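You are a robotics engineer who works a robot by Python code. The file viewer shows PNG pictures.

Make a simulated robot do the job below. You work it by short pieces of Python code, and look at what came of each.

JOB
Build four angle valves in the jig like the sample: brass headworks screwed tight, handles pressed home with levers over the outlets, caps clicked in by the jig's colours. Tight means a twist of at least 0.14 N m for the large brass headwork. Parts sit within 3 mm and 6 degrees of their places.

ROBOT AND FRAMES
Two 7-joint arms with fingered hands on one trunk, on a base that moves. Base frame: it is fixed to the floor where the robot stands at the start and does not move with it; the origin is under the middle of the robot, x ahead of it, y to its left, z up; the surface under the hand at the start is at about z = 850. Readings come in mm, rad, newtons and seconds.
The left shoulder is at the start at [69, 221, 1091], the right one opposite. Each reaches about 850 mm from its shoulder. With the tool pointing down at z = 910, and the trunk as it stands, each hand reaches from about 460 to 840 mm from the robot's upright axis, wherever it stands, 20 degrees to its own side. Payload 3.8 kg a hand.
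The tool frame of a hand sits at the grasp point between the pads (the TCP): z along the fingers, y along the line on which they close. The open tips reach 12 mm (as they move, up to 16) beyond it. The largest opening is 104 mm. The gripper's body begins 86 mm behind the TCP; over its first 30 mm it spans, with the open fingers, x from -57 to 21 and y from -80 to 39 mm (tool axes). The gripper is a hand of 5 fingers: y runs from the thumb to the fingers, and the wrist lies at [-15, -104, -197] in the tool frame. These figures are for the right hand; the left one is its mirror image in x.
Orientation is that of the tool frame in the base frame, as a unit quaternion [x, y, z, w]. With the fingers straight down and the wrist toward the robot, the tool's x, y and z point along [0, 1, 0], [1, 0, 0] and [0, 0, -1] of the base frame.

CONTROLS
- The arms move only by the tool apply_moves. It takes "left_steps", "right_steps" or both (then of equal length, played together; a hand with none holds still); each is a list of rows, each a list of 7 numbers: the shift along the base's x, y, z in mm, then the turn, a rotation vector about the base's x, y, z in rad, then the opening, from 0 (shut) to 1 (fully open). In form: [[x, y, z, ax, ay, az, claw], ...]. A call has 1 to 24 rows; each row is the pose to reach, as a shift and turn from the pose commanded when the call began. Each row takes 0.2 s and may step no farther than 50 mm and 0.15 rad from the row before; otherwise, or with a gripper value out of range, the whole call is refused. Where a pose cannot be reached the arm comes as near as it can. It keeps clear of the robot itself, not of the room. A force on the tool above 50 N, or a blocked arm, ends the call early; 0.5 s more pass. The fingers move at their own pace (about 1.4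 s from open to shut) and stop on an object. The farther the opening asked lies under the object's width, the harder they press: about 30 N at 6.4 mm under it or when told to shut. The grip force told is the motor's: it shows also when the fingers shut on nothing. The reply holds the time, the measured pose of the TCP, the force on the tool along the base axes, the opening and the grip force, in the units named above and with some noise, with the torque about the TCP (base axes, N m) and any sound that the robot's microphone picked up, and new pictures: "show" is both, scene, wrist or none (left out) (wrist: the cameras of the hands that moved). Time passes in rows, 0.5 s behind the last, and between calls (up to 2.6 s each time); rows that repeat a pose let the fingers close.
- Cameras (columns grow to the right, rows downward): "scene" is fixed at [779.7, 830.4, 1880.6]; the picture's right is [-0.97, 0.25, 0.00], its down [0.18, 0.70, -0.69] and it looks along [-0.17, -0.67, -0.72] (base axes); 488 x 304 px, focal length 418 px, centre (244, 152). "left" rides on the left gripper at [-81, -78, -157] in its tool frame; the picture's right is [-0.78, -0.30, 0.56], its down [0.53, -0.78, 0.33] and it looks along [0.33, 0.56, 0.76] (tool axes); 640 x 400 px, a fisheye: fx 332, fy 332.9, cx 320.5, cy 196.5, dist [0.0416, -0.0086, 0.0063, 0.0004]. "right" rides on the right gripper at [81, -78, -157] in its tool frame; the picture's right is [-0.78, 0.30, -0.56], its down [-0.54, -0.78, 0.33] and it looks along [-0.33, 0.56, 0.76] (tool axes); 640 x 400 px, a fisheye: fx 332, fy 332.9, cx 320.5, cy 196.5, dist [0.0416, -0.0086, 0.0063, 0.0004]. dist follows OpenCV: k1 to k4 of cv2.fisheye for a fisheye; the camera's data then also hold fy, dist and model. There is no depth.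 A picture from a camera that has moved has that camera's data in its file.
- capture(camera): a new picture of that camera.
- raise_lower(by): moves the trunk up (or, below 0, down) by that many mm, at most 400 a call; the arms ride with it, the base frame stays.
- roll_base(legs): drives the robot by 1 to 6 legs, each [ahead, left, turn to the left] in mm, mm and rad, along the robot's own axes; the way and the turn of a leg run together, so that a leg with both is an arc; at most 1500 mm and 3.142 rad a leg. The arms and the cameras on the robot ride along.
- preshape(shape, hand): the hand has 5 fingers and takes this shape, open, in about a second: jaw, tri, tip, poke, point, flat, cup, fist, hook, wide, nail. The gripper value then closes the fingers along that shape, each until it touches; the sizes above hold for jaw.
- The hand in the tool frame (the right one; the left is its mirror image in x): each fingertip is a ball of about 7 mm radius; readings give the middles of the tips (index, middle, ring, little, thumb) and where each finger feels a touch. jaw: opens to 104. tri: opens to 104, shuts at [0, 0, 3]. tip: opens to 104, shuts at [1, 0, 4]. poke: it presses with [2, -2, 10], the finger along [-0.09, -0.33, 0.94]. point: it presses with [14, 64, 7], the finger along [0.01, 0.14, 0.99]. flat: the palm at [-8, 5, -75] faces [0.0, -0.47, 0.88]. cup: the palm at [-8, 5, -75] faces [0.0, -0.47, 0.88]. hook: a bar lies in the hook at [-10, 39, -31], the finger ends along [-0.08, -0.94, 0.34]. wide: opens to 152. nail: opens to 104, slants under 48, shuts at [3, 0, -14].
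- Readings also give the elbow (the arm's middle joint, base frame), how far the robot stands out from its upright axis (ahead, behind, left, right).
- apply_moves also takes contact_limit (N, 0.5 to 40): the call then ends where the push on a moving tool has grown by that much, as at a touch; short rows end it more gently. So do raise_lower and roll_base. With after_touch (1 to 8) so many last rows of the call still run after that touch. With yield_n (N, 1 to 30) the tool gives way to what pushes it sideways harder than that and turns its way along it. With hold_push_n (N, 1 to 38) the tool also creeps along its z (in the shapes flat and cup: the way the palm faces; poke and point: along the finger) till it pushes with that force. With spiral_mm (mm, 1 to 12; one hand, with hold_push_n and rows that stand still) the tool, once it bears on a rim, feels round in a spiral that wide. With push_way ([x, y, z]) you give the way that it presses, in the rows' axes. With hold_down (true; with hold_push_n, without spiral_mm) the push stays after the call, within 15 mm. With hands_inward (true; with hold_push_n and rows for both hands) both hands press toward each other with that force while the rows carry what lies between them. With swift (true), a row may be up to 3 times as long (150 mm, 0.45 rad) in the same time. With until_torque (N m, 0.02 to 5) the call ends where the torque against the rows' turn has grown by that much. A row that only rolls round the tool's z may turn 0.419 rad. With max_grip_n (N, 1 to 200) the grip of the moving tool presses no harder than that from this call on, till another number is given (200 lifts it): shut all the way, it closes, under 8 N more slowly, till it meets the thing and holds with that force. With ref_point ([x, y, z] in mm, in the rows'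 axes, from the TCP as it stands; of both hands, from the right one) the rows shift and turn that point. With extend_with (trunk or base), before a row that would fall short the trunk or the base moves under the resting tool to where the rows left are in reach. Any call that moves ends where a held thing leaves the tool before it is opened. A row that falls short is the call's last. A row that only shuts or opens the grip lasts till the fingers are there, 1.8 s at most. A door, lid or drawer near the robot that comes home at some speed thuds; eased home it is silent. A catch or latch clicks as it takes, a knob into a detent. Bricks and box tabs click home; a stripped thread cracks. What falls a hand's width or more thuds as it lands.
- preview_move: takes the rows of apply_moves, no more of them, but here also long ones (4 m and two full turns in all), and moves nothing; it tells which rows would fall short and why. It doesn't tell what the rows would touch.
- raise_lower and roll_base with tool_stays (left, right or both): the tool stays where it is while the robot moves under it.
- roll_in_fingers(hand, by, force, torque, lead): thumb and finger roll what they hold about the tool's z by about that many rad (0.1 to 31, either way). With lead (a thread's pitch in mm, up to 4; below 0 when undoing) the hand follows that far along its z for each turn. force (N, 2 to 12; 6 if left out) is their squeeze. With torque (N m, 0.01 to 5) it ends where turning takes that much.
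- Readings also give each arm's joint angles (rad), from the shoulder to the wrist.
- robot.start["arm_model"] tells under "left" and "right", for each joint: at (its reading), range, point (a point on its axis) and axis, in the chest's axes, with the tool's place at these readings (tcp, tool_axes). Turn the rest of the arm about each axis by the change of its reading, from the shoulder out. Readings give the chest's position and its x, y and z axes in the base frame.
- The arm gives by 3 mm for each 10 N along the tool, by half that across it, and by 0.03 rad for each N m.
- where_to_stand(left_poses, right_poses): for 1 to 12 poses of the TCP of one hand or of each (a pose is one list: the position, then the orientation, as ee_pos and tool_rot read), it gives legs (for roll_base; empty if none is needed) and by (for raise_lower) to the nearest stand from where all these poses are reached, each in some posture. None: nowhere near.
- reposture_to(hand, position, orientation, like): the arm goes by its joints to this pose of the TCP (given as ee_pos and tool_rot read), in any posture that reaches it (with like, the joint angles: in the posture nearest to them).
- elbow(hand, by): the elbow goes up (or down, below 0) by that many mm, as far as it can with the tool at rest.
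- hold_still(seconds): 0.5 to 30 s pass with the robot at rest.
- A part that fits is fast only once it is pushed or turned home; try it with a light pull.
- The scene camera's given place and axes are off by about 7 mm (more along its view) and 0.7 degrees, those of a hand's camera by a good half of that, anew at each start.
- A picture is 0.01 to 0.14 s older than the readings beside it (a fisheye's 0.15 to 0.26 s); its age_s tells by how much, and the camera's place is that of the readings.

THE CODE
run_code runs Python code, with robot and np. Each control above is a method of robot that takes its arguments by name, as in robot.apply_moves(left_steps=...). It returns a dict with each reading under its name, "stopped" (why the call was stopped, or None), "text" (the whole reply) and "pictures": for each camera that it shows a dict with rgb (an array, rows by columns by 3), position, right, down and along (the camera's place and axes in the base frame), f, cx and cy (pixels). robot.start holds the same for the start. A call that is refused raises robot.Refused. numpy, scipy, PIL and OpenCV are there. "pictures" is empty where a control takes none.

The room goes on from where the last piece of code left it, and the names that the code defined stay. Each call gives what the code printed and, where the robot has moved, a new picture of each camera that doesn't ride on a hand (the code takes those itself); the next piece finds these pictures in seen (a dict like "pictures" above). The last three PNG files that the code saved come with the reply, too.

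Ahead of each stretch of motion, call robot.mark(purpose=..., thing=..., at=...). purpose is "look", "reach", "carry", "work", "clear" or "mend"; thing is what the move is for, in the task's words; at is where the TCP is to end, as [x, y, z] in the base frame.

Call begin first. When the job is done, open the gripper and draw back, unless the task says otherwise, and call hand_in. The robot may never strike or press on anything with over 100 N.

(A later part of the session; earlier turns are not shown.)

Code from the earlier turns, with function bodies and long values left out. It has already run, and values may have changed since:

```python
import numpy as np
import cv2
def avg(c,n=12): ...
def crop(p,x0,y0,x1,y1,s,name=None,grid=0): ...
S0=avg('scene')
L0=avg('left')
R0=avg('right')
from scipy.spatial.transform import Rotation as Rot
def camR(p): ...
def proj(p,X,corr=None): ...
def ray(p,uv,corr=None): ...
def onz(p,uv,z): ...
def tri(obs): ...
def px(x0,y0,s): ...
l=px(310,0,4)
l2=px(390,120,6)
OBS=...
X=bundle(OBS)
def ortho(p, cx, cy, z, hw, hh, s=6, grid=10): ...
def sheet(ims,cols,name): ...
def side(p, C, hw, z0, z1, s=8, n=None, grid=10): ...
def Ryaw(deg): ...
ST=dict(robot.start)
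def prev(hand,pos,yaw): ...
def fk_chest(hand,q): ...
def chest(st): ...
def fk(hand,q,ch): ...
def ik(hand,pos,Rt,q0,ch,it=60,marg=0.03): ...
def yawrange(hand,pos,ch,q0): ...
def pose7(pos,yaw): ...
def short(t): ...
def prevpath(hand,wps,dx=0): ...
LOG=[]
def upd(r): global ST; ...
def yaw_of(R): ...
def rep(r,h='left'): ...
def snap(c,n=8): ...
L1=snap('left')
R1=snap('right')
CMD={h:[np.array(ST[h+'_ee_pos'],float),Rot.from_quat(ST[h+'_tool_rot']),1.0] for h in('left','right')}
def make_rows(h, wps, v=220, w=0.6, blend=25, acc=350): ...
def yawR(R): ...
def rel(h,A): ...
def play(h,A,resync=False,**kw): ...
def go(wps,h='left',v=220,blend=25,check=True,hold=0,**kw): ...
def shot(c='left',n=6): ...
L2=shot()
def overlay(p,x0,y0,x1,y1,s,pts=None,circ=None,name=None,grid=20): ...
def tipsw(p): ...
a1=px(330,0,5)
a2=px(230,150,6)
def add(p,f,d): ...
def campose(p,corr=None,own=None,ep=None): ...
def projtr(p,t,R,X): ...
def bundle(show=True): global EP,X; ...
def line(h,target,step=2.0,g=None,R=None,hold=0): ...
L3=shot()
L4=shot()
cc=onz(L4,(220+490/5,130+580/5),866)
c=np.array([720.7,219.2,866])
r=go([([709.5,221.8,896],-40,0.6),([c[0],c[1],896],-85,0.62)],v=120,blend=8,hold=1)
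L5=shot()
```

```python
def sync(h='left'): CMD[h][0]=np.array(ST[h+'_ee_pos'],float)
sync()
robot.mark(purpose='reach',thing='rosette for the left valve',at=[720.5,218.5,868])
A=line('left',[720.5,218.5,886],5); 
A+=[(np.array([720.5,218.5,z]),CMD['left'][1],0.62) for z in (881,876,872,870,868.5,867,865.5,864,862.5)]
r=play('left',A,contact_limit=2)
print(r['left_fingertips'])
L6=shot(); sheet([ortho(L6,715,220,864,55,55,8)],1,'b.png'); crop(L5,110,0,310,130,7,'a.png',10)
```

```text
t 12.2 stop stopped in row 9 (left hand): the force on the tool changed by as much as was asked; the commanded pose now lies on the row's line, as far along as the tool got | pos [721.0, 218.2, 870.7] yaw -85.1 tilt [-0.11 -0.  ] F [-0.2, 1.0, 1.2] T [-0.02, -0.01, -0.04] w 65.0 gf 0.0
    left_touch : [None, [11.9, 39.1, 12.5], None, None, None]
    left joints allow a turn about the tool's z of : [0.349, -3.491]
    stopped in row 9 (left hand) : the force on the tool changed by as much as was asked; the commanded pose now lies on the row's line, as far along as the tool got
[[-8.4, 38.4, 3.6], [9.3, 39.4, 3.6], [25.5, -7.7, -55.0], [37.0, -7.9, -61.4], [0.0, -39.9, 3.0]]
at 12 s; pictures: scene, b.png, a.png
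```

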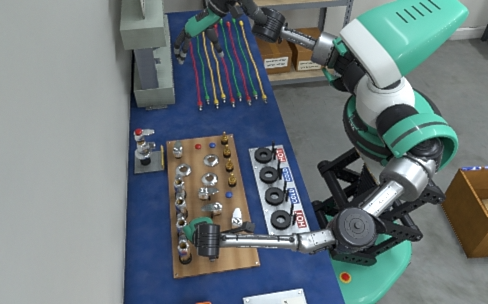

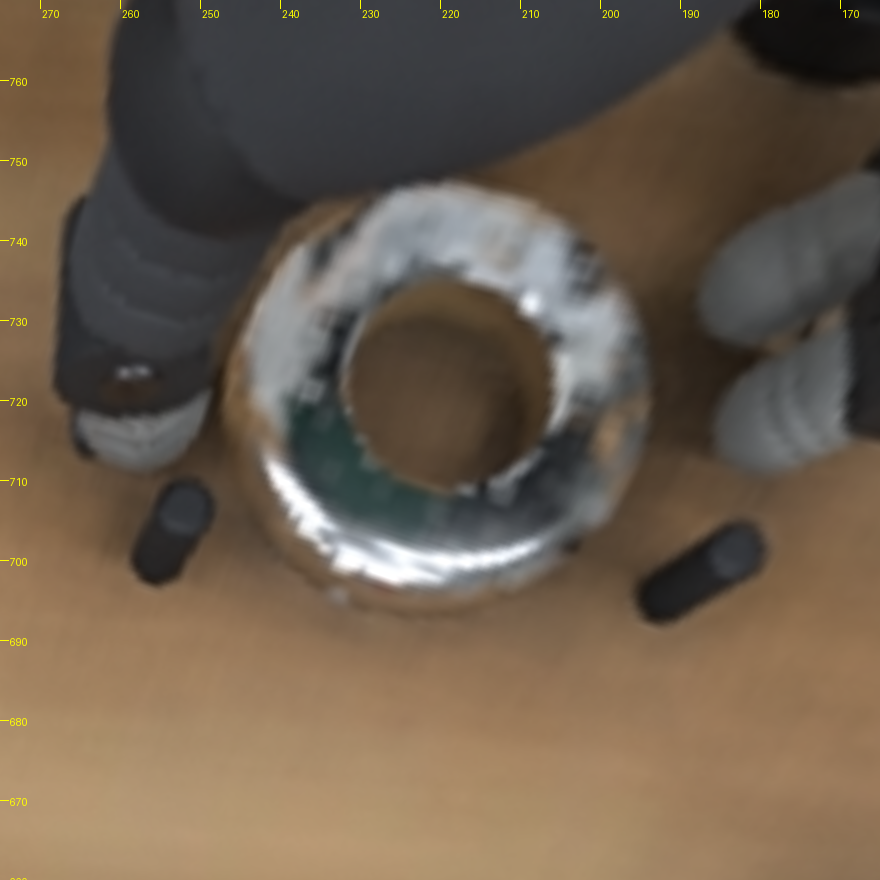

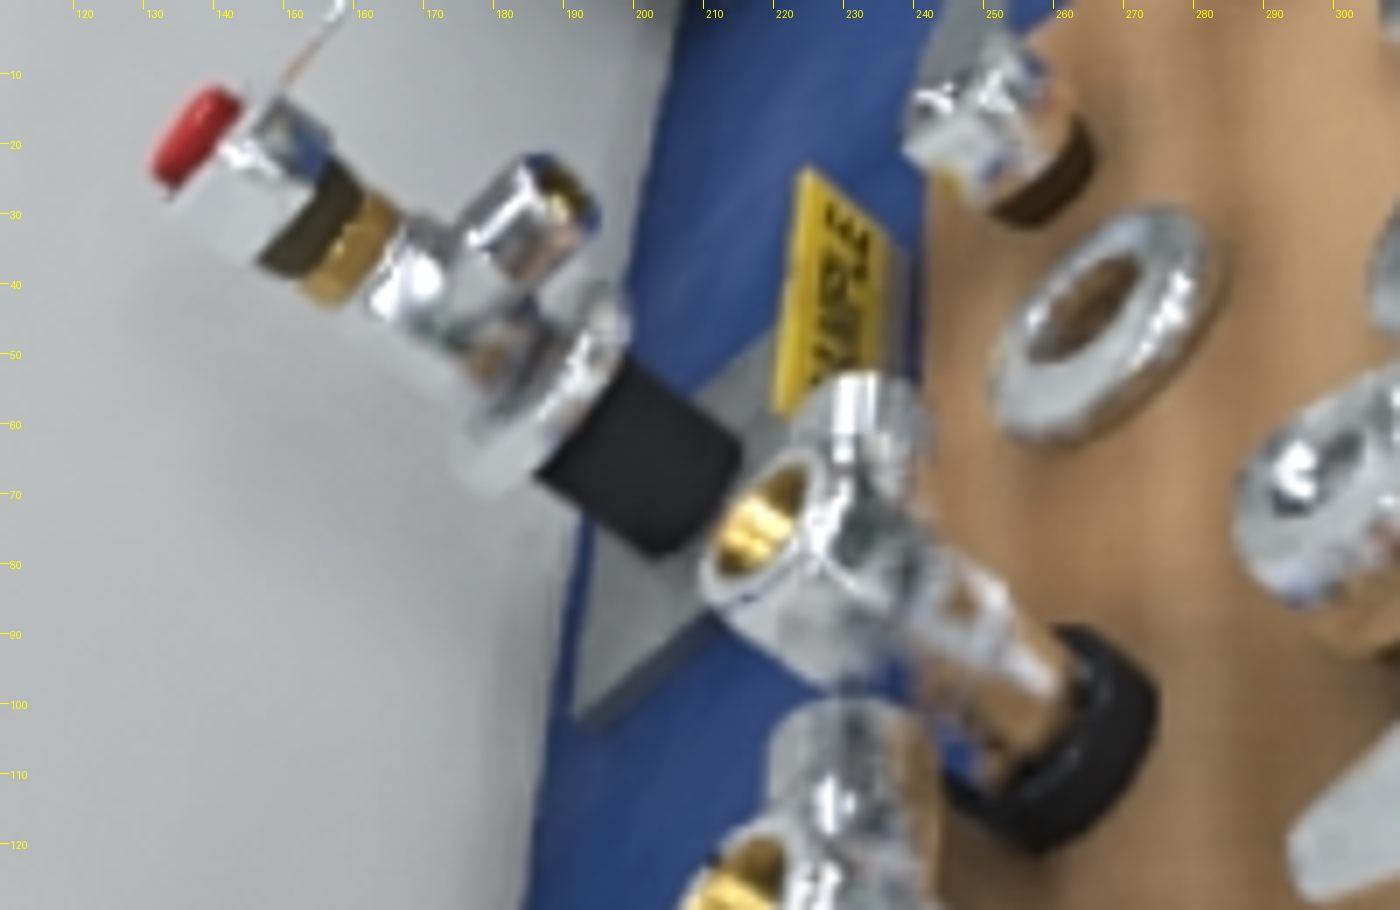

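```python
sync()
def grip(g,h='left',dz=0,n=1,**kw):
    p,R,_=CMD[h]; return play(h,[(p+[0,0,dz],R,g)]*n,**kw)
robot.mark(purpose='reach',thing='rosette for the left valve',at=list(CMD['left'][0]))
r=grip(0.3,max_grip_n=8); print(r['left_fingertips'])
L7=shot(); overlay(L7,250,160,420,340,6,{'t%d'%i:t for i,t in enumerate(tipsw(L7))},name='a.png')
```

```text
t 13.5 stop None | pos [721.2, 218.1, 870.4] yaw -85.0 tilt [-0.11 -0.01] F [-0.2, 0.1, 0.5] T [-0.04, -0.01, -0.03] w 45.5 gf 8.1
    left_mean force : [-0.37, -0.28, 0.94]
    left_touch : [[-8.0, 25.6, 4.4], [6.0, 24.0, 4.3], None, None, [-0.5, -25.5, 3.0]]
    right_mean force : [0.16, 0.14, 0.09]
    left joints allow a turn about the tool's z of : [0.349, -3.491]
[[-9.5, 29.8, 3.9], [9.2, 29.1, 4.0], [24.4, -6.4, -59.5], [37.2, -6.7, -67.6], [-0.5, -31.1, 2.7]]
at 14 s; pictures: scene, a.png
```

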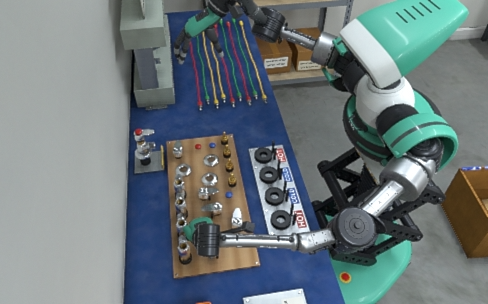

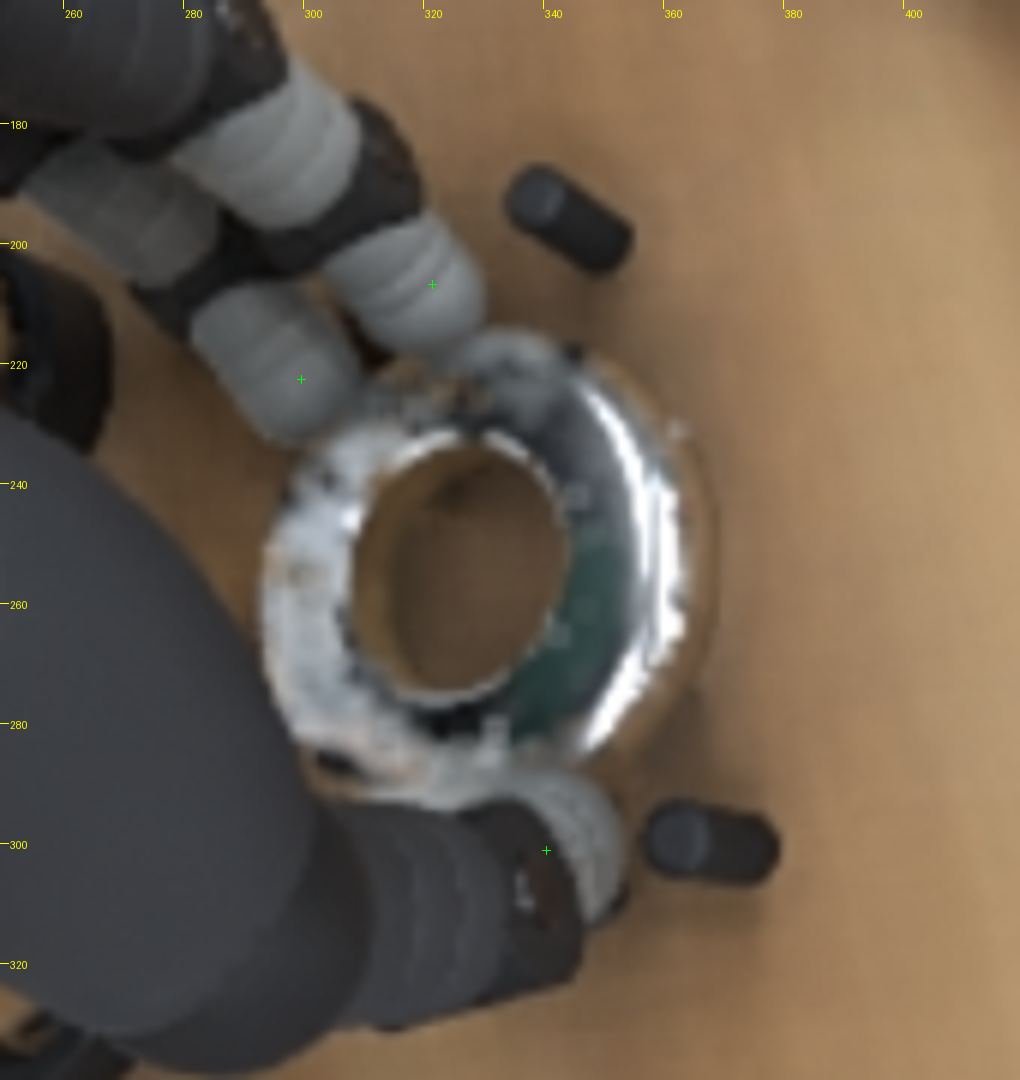

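```python
n=X['nest4']; p0=CMD['left'][0]
robot.mark(purpose='carry',thing='rosette for the left valve',at=[n[0],n[1],884])
r=go([([p0[0],p0[1],935],-85,None),([n[0]+4,n[1],935],-85,None),([n[0]+2,n[1],912],-85,None)],v=180,blend=18,hold=1)
print(CMD['left'][0]-r['left_ee_pos'])
L8=shot(); overlay(L8,0,0,640,400,2,X,name='a.png')
sheet([ortho(L8,n[0],n[1],871,55,55,7),ortho(L8,n[0],n[1],r['left_ee_pos'][2]-3,55,55,7)],2,'b.png')
```

```text
t 16.3 stop None | pos [501.2, 183.2, 911.0] yaw -85.0 tilt [-0.12  0.11] F [-0.5, 0.5, -0.3] T [-0.03, 0.01, 0.0] w 44.8 gf 7.5
    left_touch : [[-5.0, 24.9, 4.1], [7.2, 23.6, 3.6], None, None, [0.2, -25.8, 2.9]]
    left joints allow a turn about the tool's z of : [2.618, -1.396]
[-0.76  0.22  1.  ]
at 16 s; pictures: scene, a.png, b.png
```

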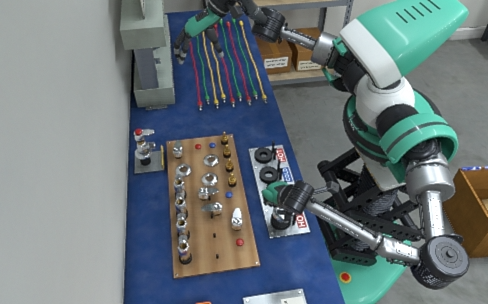

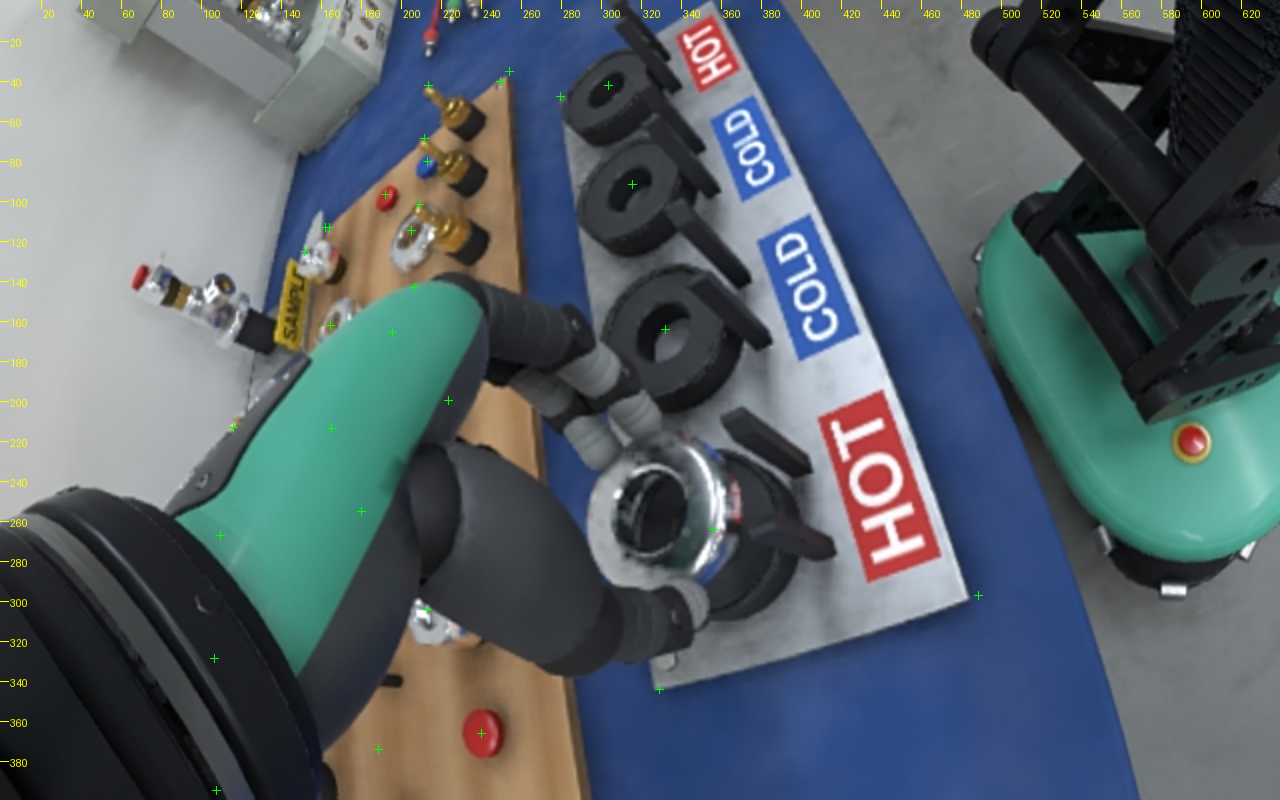

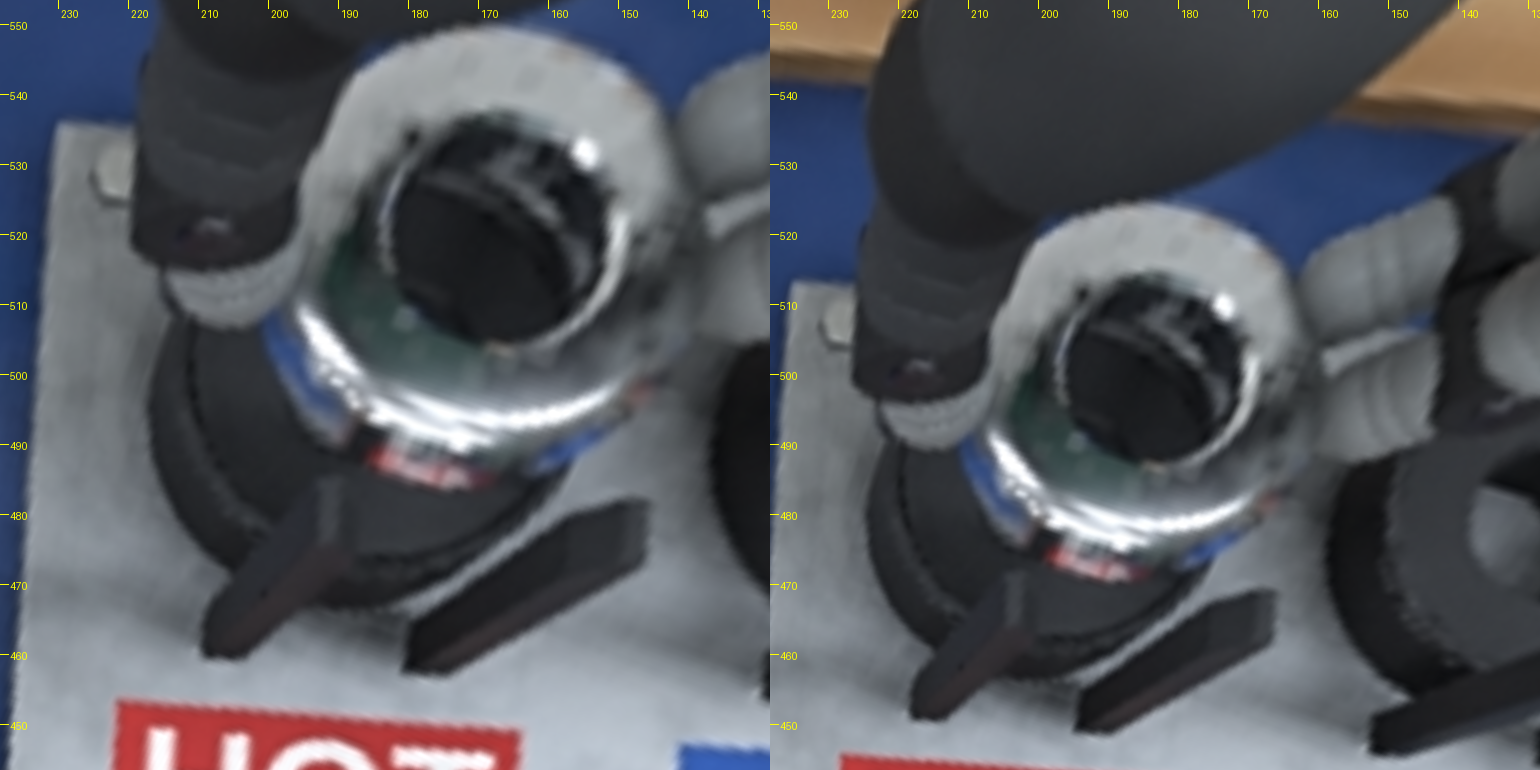

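```python
circ=[(X['nest%d'%i],r_) for i in (1,2,3,4) for r_ in (13.5,30)]
overlay(L8,180,0,440,215,6,X,circ,name='a.png',grid=10)
overlay(L8,280,180,500,360,6,X,circ,name='b.png',grid=10)
overlay(L5,480,0,640,170,7,X,circ,name='c.png',grid=10)
```

```text
at 16 s; pictures: a.png, b.png, c.png
```

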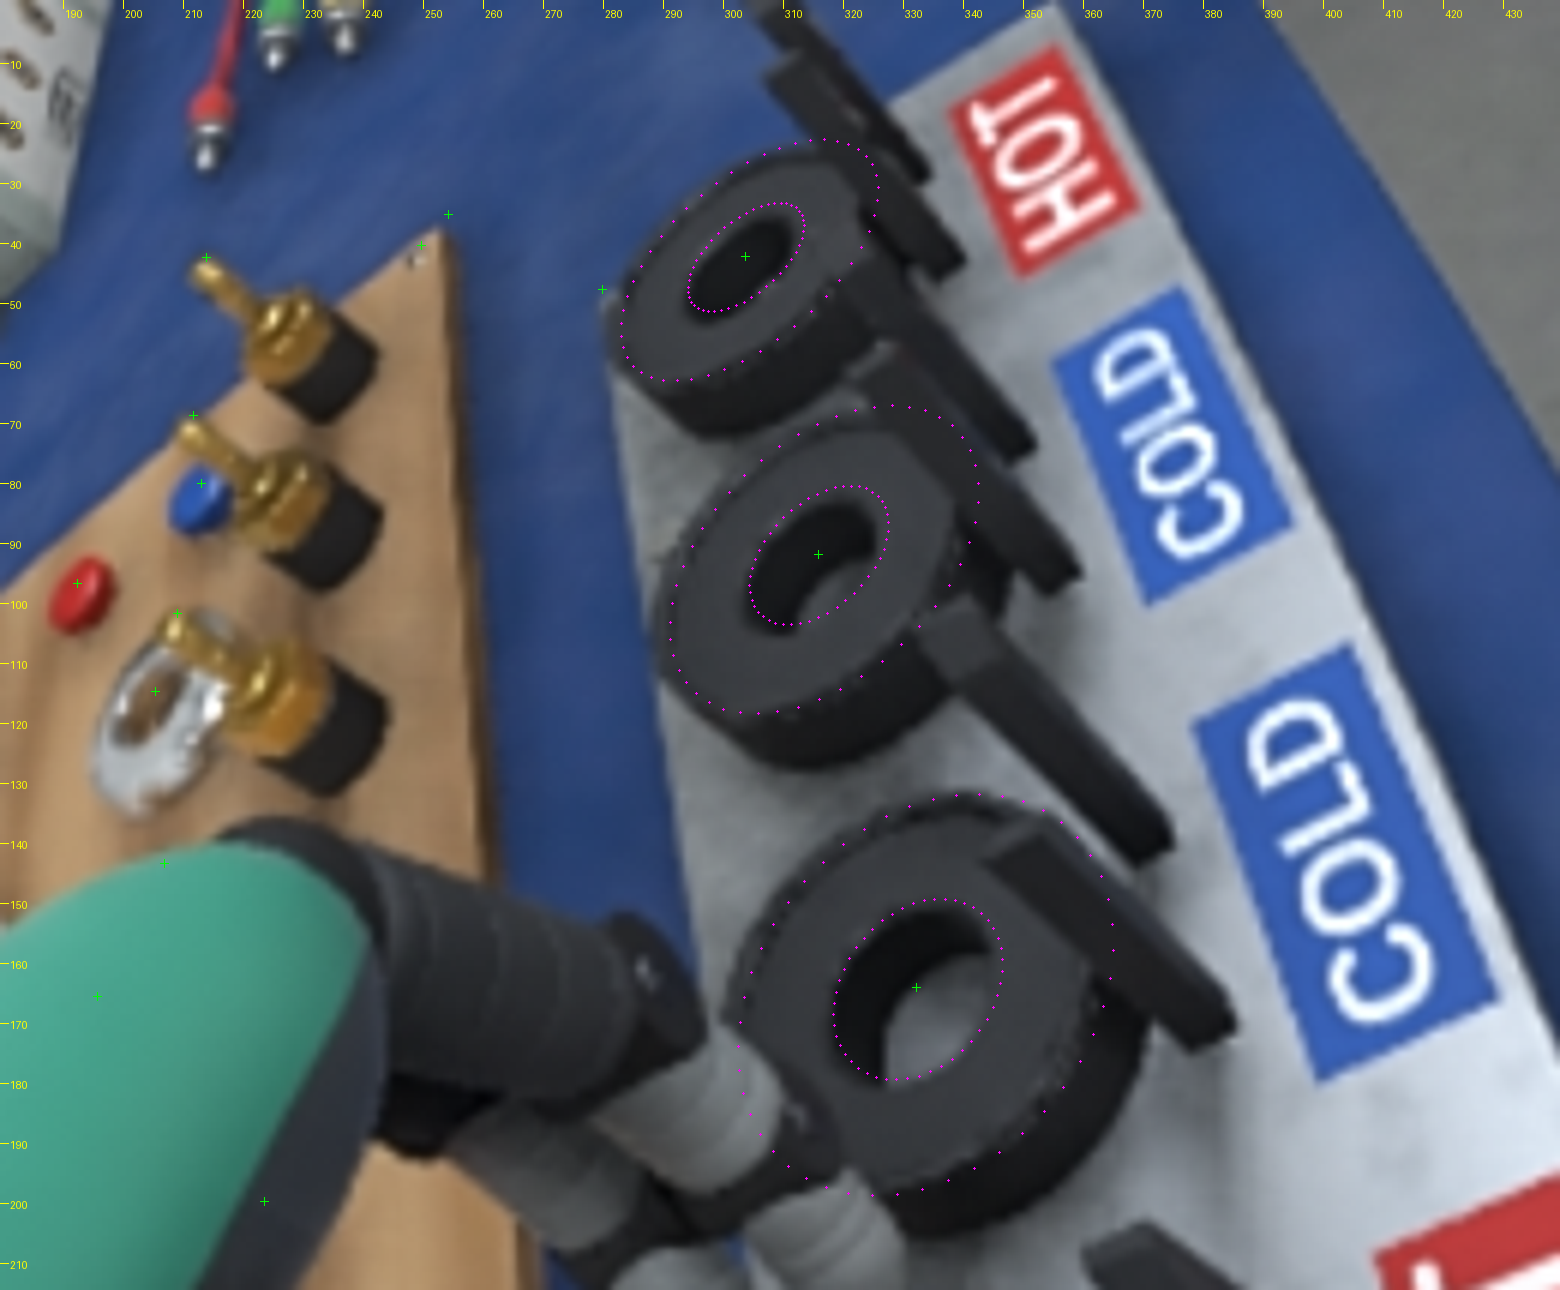

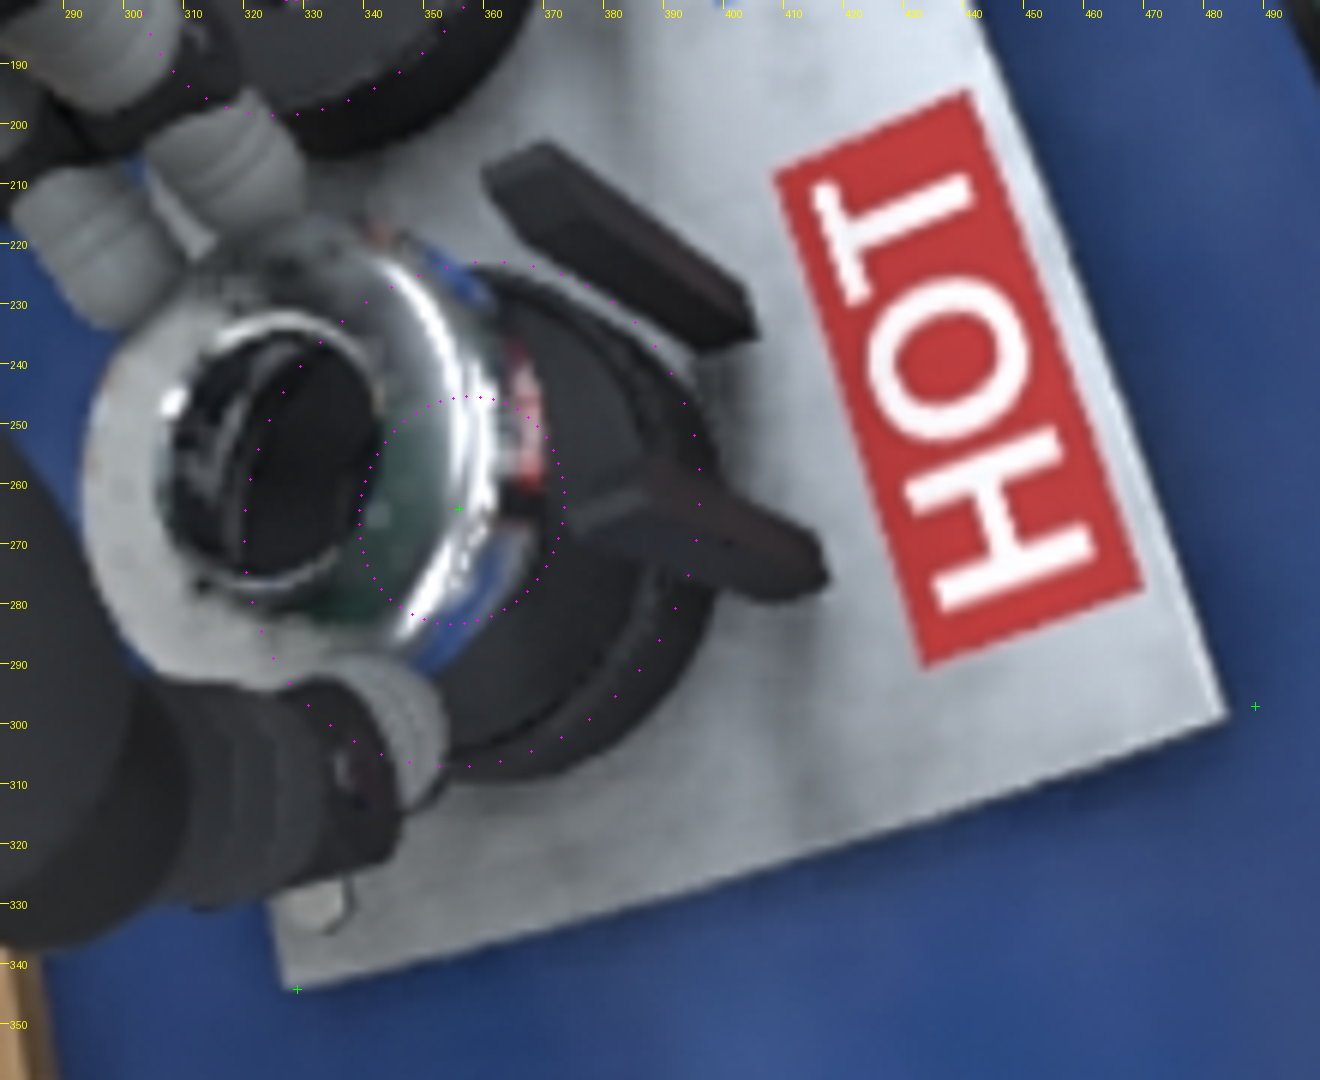

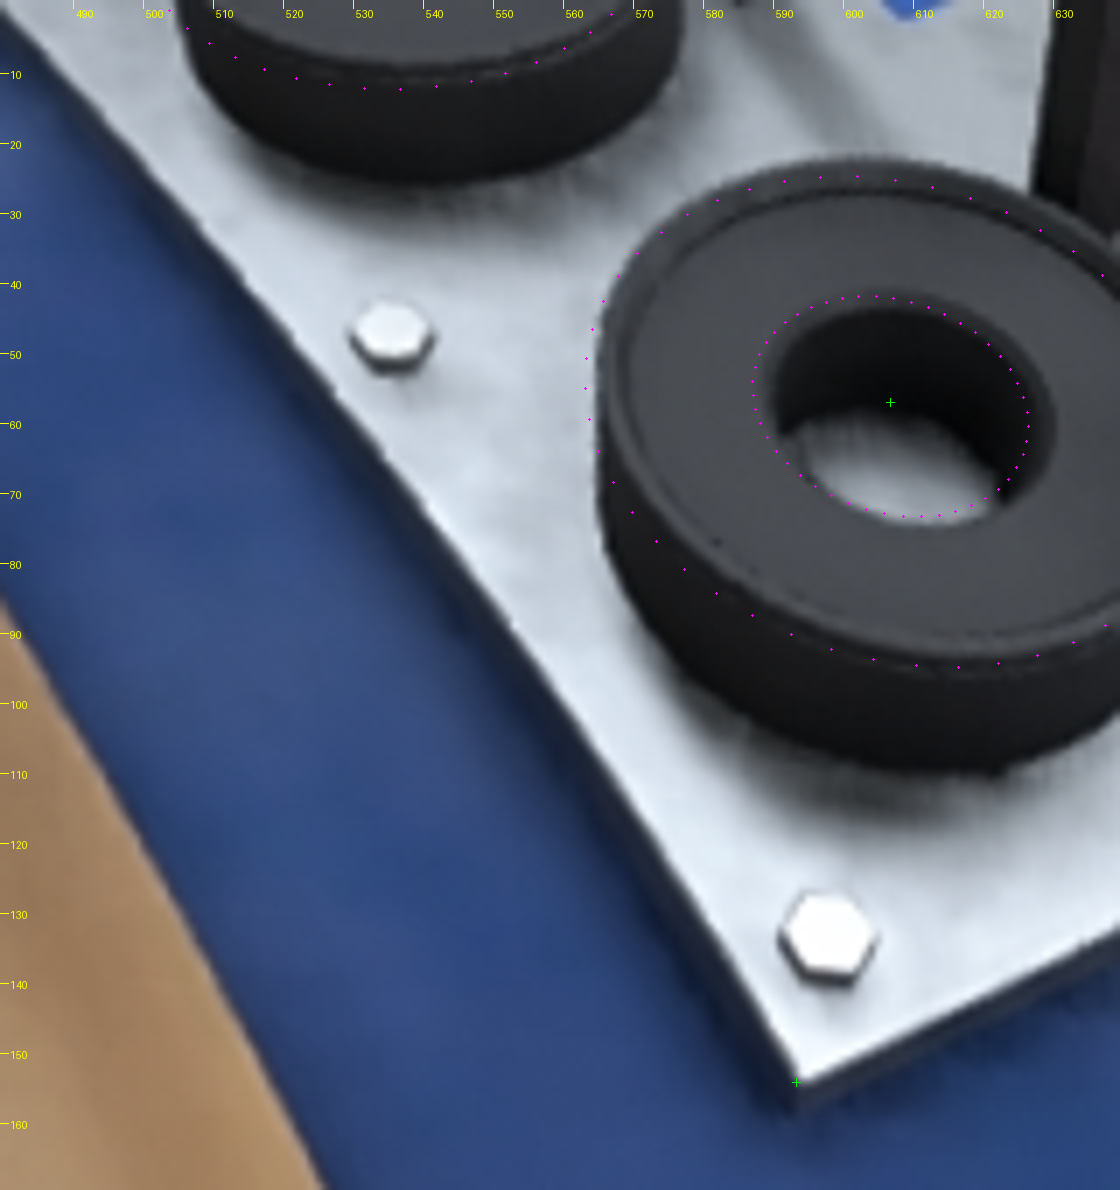

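```python
a8=px(180,0,6); b8=px(280,180,6); c5=px(480,0,7); f2=px(0,0,2); r0_=px(0,0,4)
add(L8,a8,dict(nest1=(742,270),nest2=(813,568),nest3=(916,996),hw1=(206,271),hw2=(193,433),hw3=(176,627),capR1=(80,595),capB1=(198,502),bs2=(416,258),bc2=(440,228),
 l1b=(945,112),l1c=(1058,43),l1d=(1142,208),l1a=(1024,280),l2b=(1052,361),l2c=(1181,284),l2d=(1293,524),l2a=(1147,608),l3b=(1191,723),l3c=(1352,641),l3d=(1500,999),l3a=(1317,1085)))
add(L8,b8,dict(jc3=(1230,716),jc4=(285,990),l4b=(772,175),l4c=(969,88),l4d=(1146,588),l4a=(924,670)))
add(L8,f2,dict(capR2=(483,733)))
add(L0,l2,dict(l1a=(1160,490),l1b=(1355,370),l1c=(1410,455),l1d=(1211,580),l2a=(864,661),l2b=(1076,539),l2c=(1130,628),l2d=(910,752),l3a=(555,822),l3b=(779,708),l3c=(823,800),l3d=(596,912),l4a=(249,968),l4b=(470,866),l4c=(507,957),l4d=(285,1061)))
add(R0,r0_,dict(l1a=(224,1309),l1b=(375,1409),l1c=(341,1474),l1d=(185,1366),l2a=(22,1150),l2b=(163,1259),l2c=(128,1322)))
add(L5,c5,dict(nest4=(914,416),jc4=(802,1084)))
add(L5,f2,dict(capR2=(938,429),capB2=(772,90),bs3=(1130,603),bs4=(525,748),bore1=(437,150),hd3=(686,187)))
# the far pictures show the lip's centre, the near ones the seat's hole: keep them apart
for i in (1,2,3,4):
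    k='nest%d'%i; OBS['lip%d'%i]=[o for o in OBS[k] if o[0] is S0 or o[0] is L0 or o[0] is L1 or o[0] is R0 or o[0] is R1]
bundle()
```

```text
{'scene': (array([ 2.56, -1.13,  0.27]), array([-0.04,  0.12, -0.4 ])), 'left': (array([ 1.18,  0.78, -7.91]), array([ 0.08,  0.19, -0.07])), 'right': (array([0.82, 0.1 , 2.73]), array([ 0.2 , -0.2 ,  0.23]))} EP [-4.44 -0.   -0.08] [-0.02 -0.21 -0.04]
capR1 [ 682.27 -170.3   864.76] [0.3 0.2 0.2 0.  0.  0.3]
capB1 [ 634.44 -164.76  864.28] [0.2 0.3 0.2 0.2 0.2 0.9]
capB2 [625.53  56.31 864.97] [0.1 0.  0.2 0.3 0.2 0.6 0.3]
capR2 [632.83 225.82 863.45] [0.2 0.3 0.3 0.3 0.7 0.5]
bc1 [ 784.93 -227.95  856.17] [0.2 0.4 0.4 0.6 0.2]
bc2 [ 553.5  -209.44  855.7 ] [0.1 0.3 0.2 0.2 0.5]
bs1 [ 775.13 -217.55  858.4 ] [0.2 0.3 0.1 0.1]
bs2 [ 561.48 -200.86  857.65] [0.7 0.2 0.2 0.2 0.2 0.2]
bs3 [602.53 294.75 855.29] [0.4 0.2 1.  0.3]
bs4 [815.91 277.11 859.18] [0.7 1.  0.4]
jc1 [ 516.46 -126.24  856.27] [0.3 0.1 0.3 0.3 0.1]
jc2 [ 398.21 -117.    856.43] [0.1 0.3 0.3]
jc3 [426.26 236.64 855.22] [0.2 0.4 0.2]
jc4 [544.78 227.58 855.94] [0.5 0.5 0.2 0.3]
bore1 [769.13  20.51 923.72] [0.  0.2 0.3 0.4 0.2 0.2]
bore2 [775.07  92.32 924.09] [0.5 0.4 0.3 0.2 0.2 0.2]
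bore3 [781.15 164.58 923.89] [0.1 0.2 0.2 0.  0.1 0.1]
bore4 [787.17 236.95 923.41] [0.2 0.6 0.1 0.3 0.2 0. ]
hw1 [ 589.3  -173.28  904.98] [0.1 0.3 0.5 0.3 0.2 0.1]
hw2 [ 594.15 -111.29  904.26] [0.4 0.1 0.1 0.2 0.1 0.2]
hw3 [599.23 -49.65 904.63] [0.3 0.4 0.2 0.  0.5 0.1]
hw4 [604.49  12.58 904.3 ] [0.1 0.6 0.3 0.2 0.6]
nest1 [478.21 -76.12 871.33] [0.4 0.2 0.3 0.4 0.3 0.3]
nest2 [485.27  10.   870.53] [0.1 0.3 0.2 0.  0.2]
nest3 [492.46  96.17 869.34] [0.2 0.4 1.  0.6]
nest4 [498.22 183.77 870.38] [0.6 1.  0.5]
ros1 [650.82 -99.72 865.41] [0.3 0.2 0.2 0.4 0.2]
ros2 [746.31 -77.73 866.31] [0.1 0.1 0.2 0.3 0.4]
ros3 [671.27 -21.03 865.86] [0.2 0.2 0.1 0.3 0.2 0.2]
ros4 [706.64 222.38 867.46] [0.4 0.  0.2 0.2 0.1]
hd1 [ 753.56 -146.12  891.48] [0.2 0.5 0.9 0.1 0.2]
hd2 [702.18  43.36 889.69] [0.8 0.5 0.5 0.1 0.2 0.2]
hd3 [672.63 107.78 889.79] [0.3 0.1 0.3 0.1 0.4 0.2 0.2]
hd4 [628.   172.65 889.81] [0.1 0.7 1.  0.7 0.5]
l1b [ 429.74 -102.61  857.41] [0.4 0.6 0.1]
l1c [ 403.89 -101.35  856.49] [0.3 0.2 0.3]
l1d [408.96 -39.18 856.45] [0.1 0.2 0.3]
l1a [433.68 -42.04 855.79] [0.1 0.4 0.5]
l2b [436.3  -16.28 857.03] [0.  0.1 0.1]
l2c [410.89 -15.33 856.19] [0.3 0.1 0.5]
l2d [415.86  47.66 857.49] [0.1 0.2]
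l2a [440.95  45.33 856.64] [0.6 0.1 1.1]
l3b [443.16  69.25 856.18] [0.2 0.3]
l3c [417.32  71.85 856.23] [0.1 0.1]
l3d [422.84 133.71 856.26] [0.1 0.2]
l3a [448.43 131.73 856.27] [0.1 0.2]
l4b [450.66 155.79 855.08] [0.2 0.5]
l4c [424.48 158.32 856.21] [0.1 0.1]
l4d [429.4  220.35 855.42] [0.1 0.2]
l4a [455.61 218.49 855.09] [0.1 0.1]
lip1 [478.34 -76.08 871.57] [0.4 0.2 0.3 0.4 0.2]
lip2 [485.35  10.02 870.9 ] [0.2 0.2 0.1 0.1]
lip3 [493.09  96.33 870.27] [0.2 0.5 0.5]
lip4 [499.38 182.62 869.69] [0. 0.]
scene [-0.03 -0.    0.01] [0.01 0.01 0.01]
left [ 0.01  0.07 -0.1 ] [-0.03  0.02 -0.03]
right [-0.08 -0.07  0.1 ] [ 0.04 -0.03  0.04]
left [-0.06 -0.09 -0.26] [-0.04  0.06 -0.06]
right [ 0.1   0.04 -0.11] [ 0.    0.02 -0.04]
left [-0.43  0.09  0.54] [-0.01 -0.03 -0.21]
left [ 0.74 -0.14 -0.24] [-0.03 -0.09 -0.  ]
left [-0.12  0.11  0.15] [-0.02  0.04  0.81]
tip [0.26 2.04]
tip [0.42 2.41]
at 16 s; pictures: none, as the robot has not moved
```

```python
L9=shot()
print(L8['position'],L9['position'],L8['right'],L9['right'],L8['age_s'],L9['age_s'])
def shift(p,q,x0,y0,x1,y1):
    a=cv2.cvtColor(p['f32'].astype(np.float32),cv2.COLOR_RGB2GRAY)[y0:y1,x0:x1]; b=cv2.cvtColor(q['f32'].astype(np.float32),cv2.COLOR_RGB2GRAY)[y0:y1,x0:x1]
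    W=np.eye(2,3,dtype=np.float32); cv2.findTransformECC(a,b,W,cv2.MOTION_TRANSLATION); return W[:,2]
print(shift(L8,L9,400,190,480,300),shift(L8,L9,330,0,400,110),shift(L8,L9,50,110,150,180),shift(L8,L9,290,220,360,290),shift(L8,L9,500,20,630,260))
print(ST['left_tool_rot'], L8['Rt'].as_matrix(), camR(L8).T@L8['Rt'].as_matrix(), camR(L2).T@L2['Rt'].as_matrix(), camR(L5).T@L5['Rt'].as_matrix())
for p in (L2,L3,L4,L5,L6,L7,L8): print(p['Rt'].inv().apply(p['position']-p['tcp']),Rot.from_matrix(p['Rt'].as_matrix().T@camR(p)).as_rotvec()*57.3)
```

```text
[ 413.2  253.3 1070.1] [ 413.2  253.3 1070.1] [-0.8   0.23 -0.55] [-0.8   0.23 -0.55] 0.188 0.188
[-0. -0.] [0. 0.] [-0. -0.] [0. 0.] [-0. -0.]
[0.999, 0.044, -0.001, -0.001] [[ 1.    0.09 -0.  ]
 [ 0.09 -1.    0.  ]
 [-0.   -0.   -1.  ]] [[-0.78 -0.3   0.55]
 [ 0.53 -0.78  0.33]
 [ 0.33  0.55  0.76]] [[-0.77 -0.3   0.56]
 [ 0.54 -0.78  0.33]
 [ 0.34  0.56  0.76]] [[-0.78 -0.3   0.56]
 [ 0.53 -0.78  0.33]
 [ 0.34  0.55  0.76]]
[ -82.08  -77.03 -157.34] [ -38.79  -38.43 -143.54]
[ -82.11  -77.28 -156.29] [ -38.63  -38.59 -143.55]
[ -81.12  -77.95 -156.16] [ -38.7   -38.29 -143.51]
[ -81.86  -76.3  -156.83] [ -38.69  -38.37 -143.68]
[ -80.7   -76.91 -156.13] [ -38.72  -38.35 -143.73]
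[ -80.47  -76.86 -156.33] [ -38.59  -38.31 -143.68]
[ -81.8   -77.9  -158.78] [ -38.46  -38.46 -143.75]
at 16 s; pictures: none, as the robot has not moved
```

```python
zt=ST['left_ee_pos'][2]
for dz in (-2,0,2): print(dz,onz(L8,b8(272,453),zt-2.6+dz))
print('L7',onz(L7,px(250,160,6)(461,567),867.8),L7['tcp'])
print(campose(L8)[0],L8['position'])
n=np.array([498.8,183.0,870.5])
cr=onz(L8,b8(272,453),zt-2.6)
circ=[(n,13.5),(n+[0,0,2],30),(n+[0,0,2],27),(n+[0,0,-14.5],30),(cr,13.5),(cr-[0,0,10],26)]
overlay(L8,280,180,440,340,8,None,circ,name='b.png',grid=10)
overlay(L5,540,0,640,140,9,None,circ[:4],name='c.png',grid=10)
overlay(L0,405,215,470,280,14,None,circ[:4],name='a.png',grid=10)
```

```text
-2 [499.94 182.   906.4 ]
0 [498.87 182.9  908.4 ]
2 [497.8  183.81 910.4 ]
L7 [718.51 218.54 867.8 ] [721.2 218.1 870.4]
[ 409.19  258.43 1075.77] [ 413.2  253.3 1070.1]
at 16 s; pictures: b.png, c.png, a.png
```

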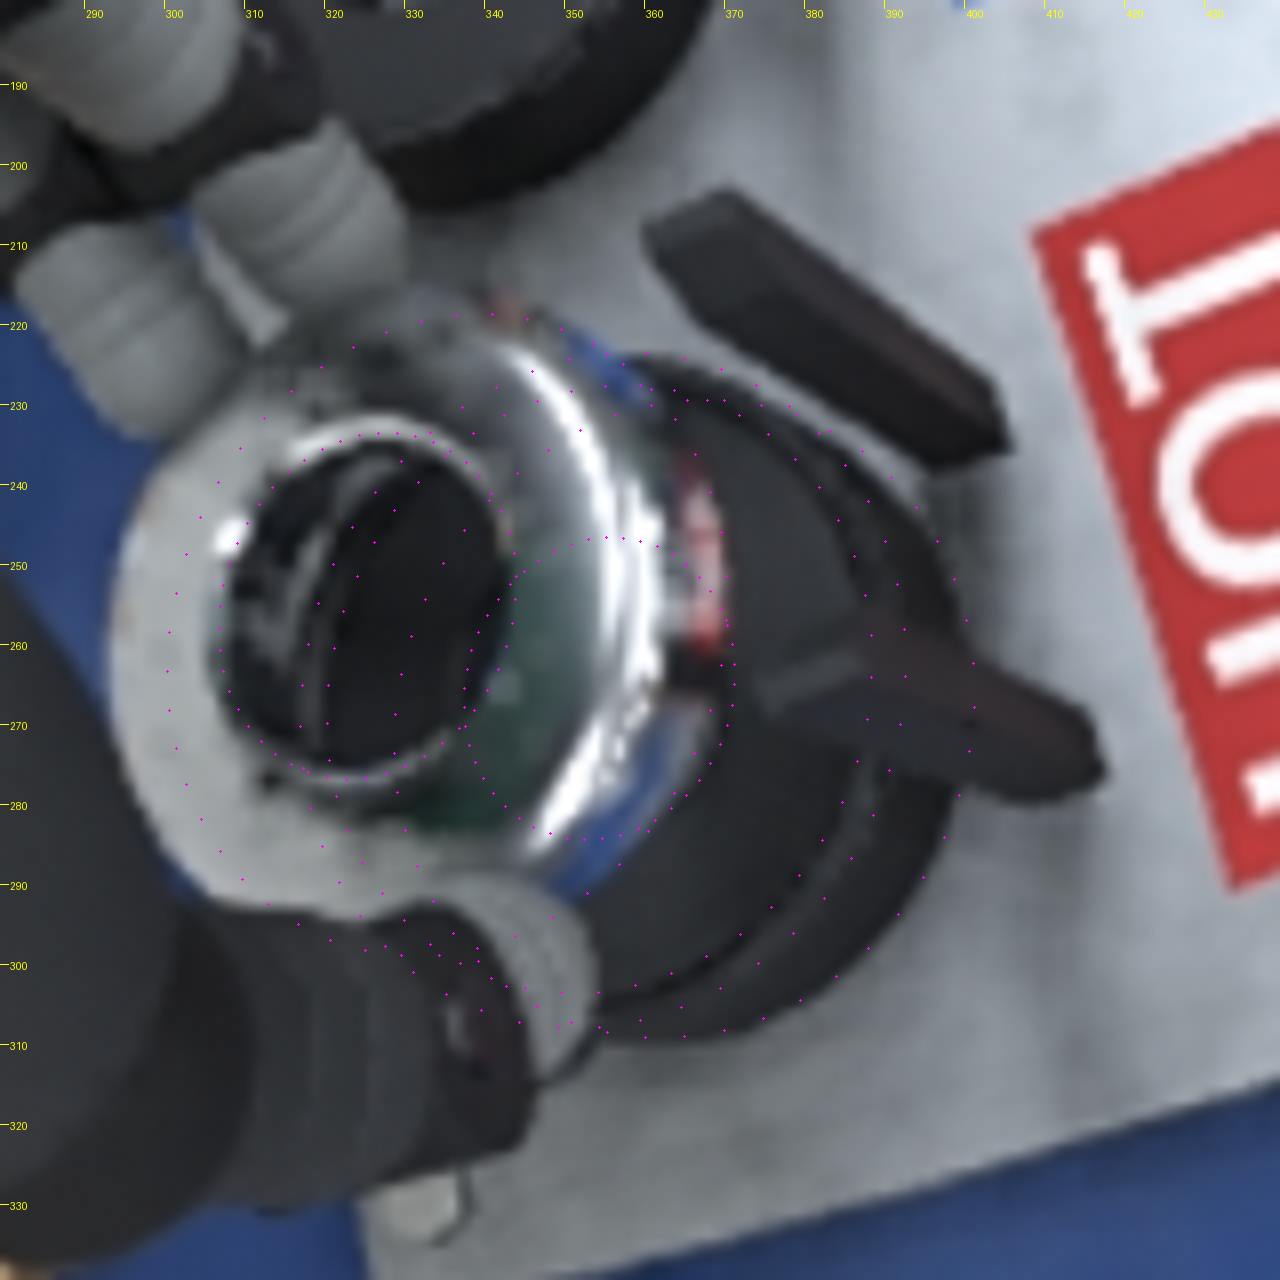

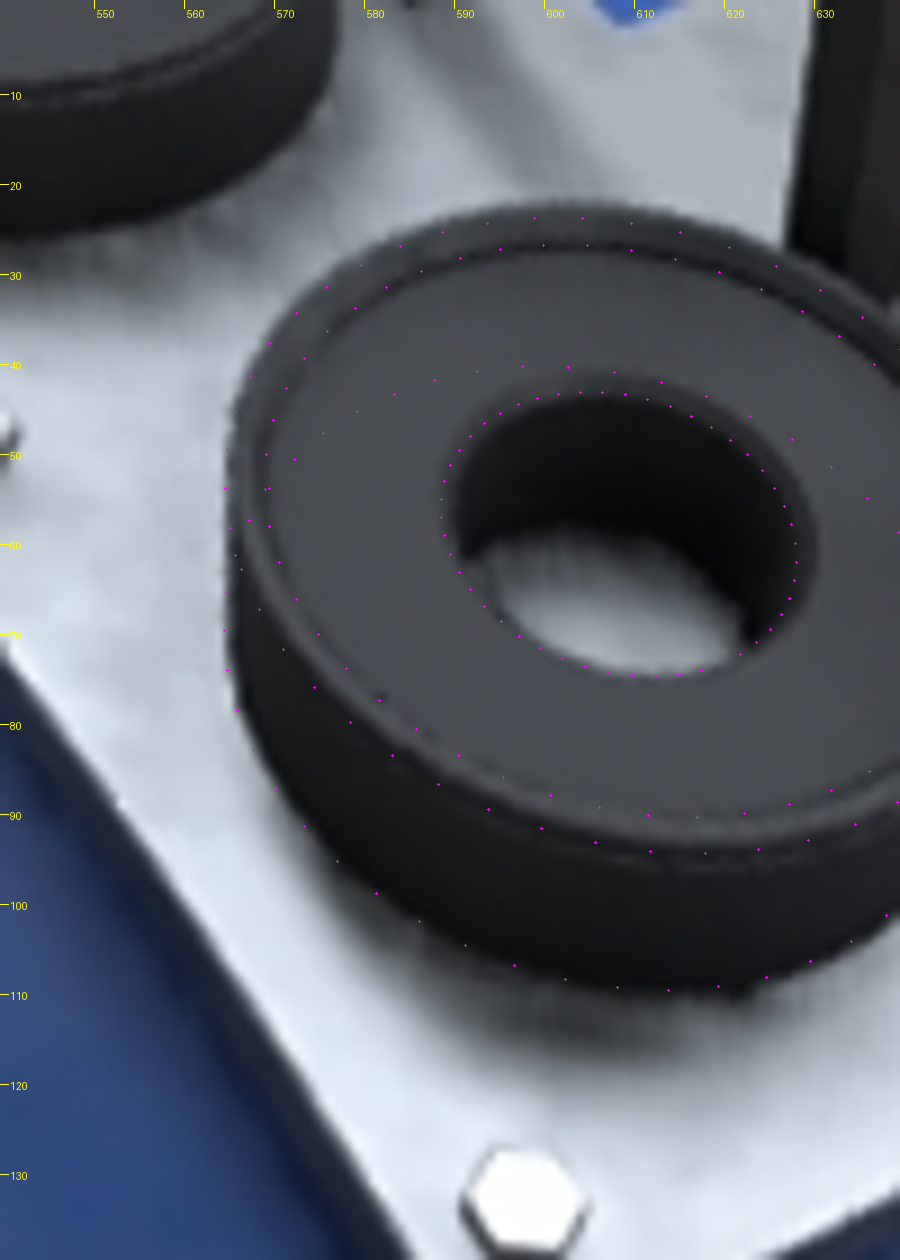

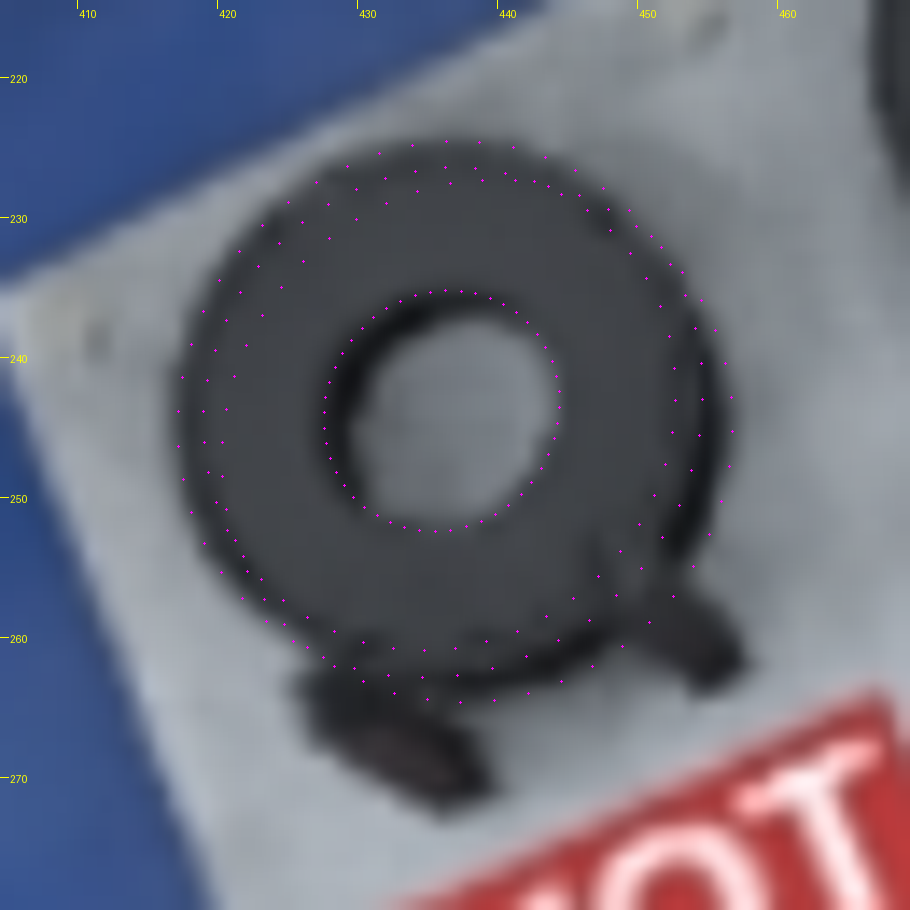

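```python
sync(); p0=CMD['left'][0].copy()
def down(xy,zs,h='left',g=None,**kw):
    return play(h,[(np.array([xy[0],xy[1],z],float),CMD[h][1],CMD[h][2] if g is None else g) for z in zs],**kw)
robot.mark(purpose='carry',thing='rosette for the left valve',at=[p0[0],p0[1],884])
r=down(p0,[906,901,896,891,888,886.5,885,883.5,882,880.5,879],contact_limit=2)
L10=shot()
cr=onz(L10,b8(272,453),r['left_ee_pos'][2]-2.6); print(cr)
overlay(L10,270,180,430,340,8,None,circ[:4],name='b.png',grid=10)
```

```text
t 18.2 stop stopped in row 7 (left hand): the force on the tool changed by as much as was asked; the commanded pose now lies on the row's line, as far along as the tool got | pos [499.1, 182.8, 887.8] yaw -85.0 tilt [-0.11 -0.01] F [-1.1, -0.9, 1.1] T [-0.03, -0.03, 0.0] w 44.8 gf 7.7
    left_touch : [[-6.0, 25.2, 4.3], [7.4, 23.4, 5.5], None, None, [0.1, -26.4, 3.5]]
    left joints allow a turn about the tool's z of : [2.618, -1.396]
    stopped in row 7 (left hand) : the force on the tool changed by as much as was asked; the commanded pose now lies on the row's line, as far along as the tool got
[498.4 184.4 885.2]
at 18 s; pictures: scene, b.png
```

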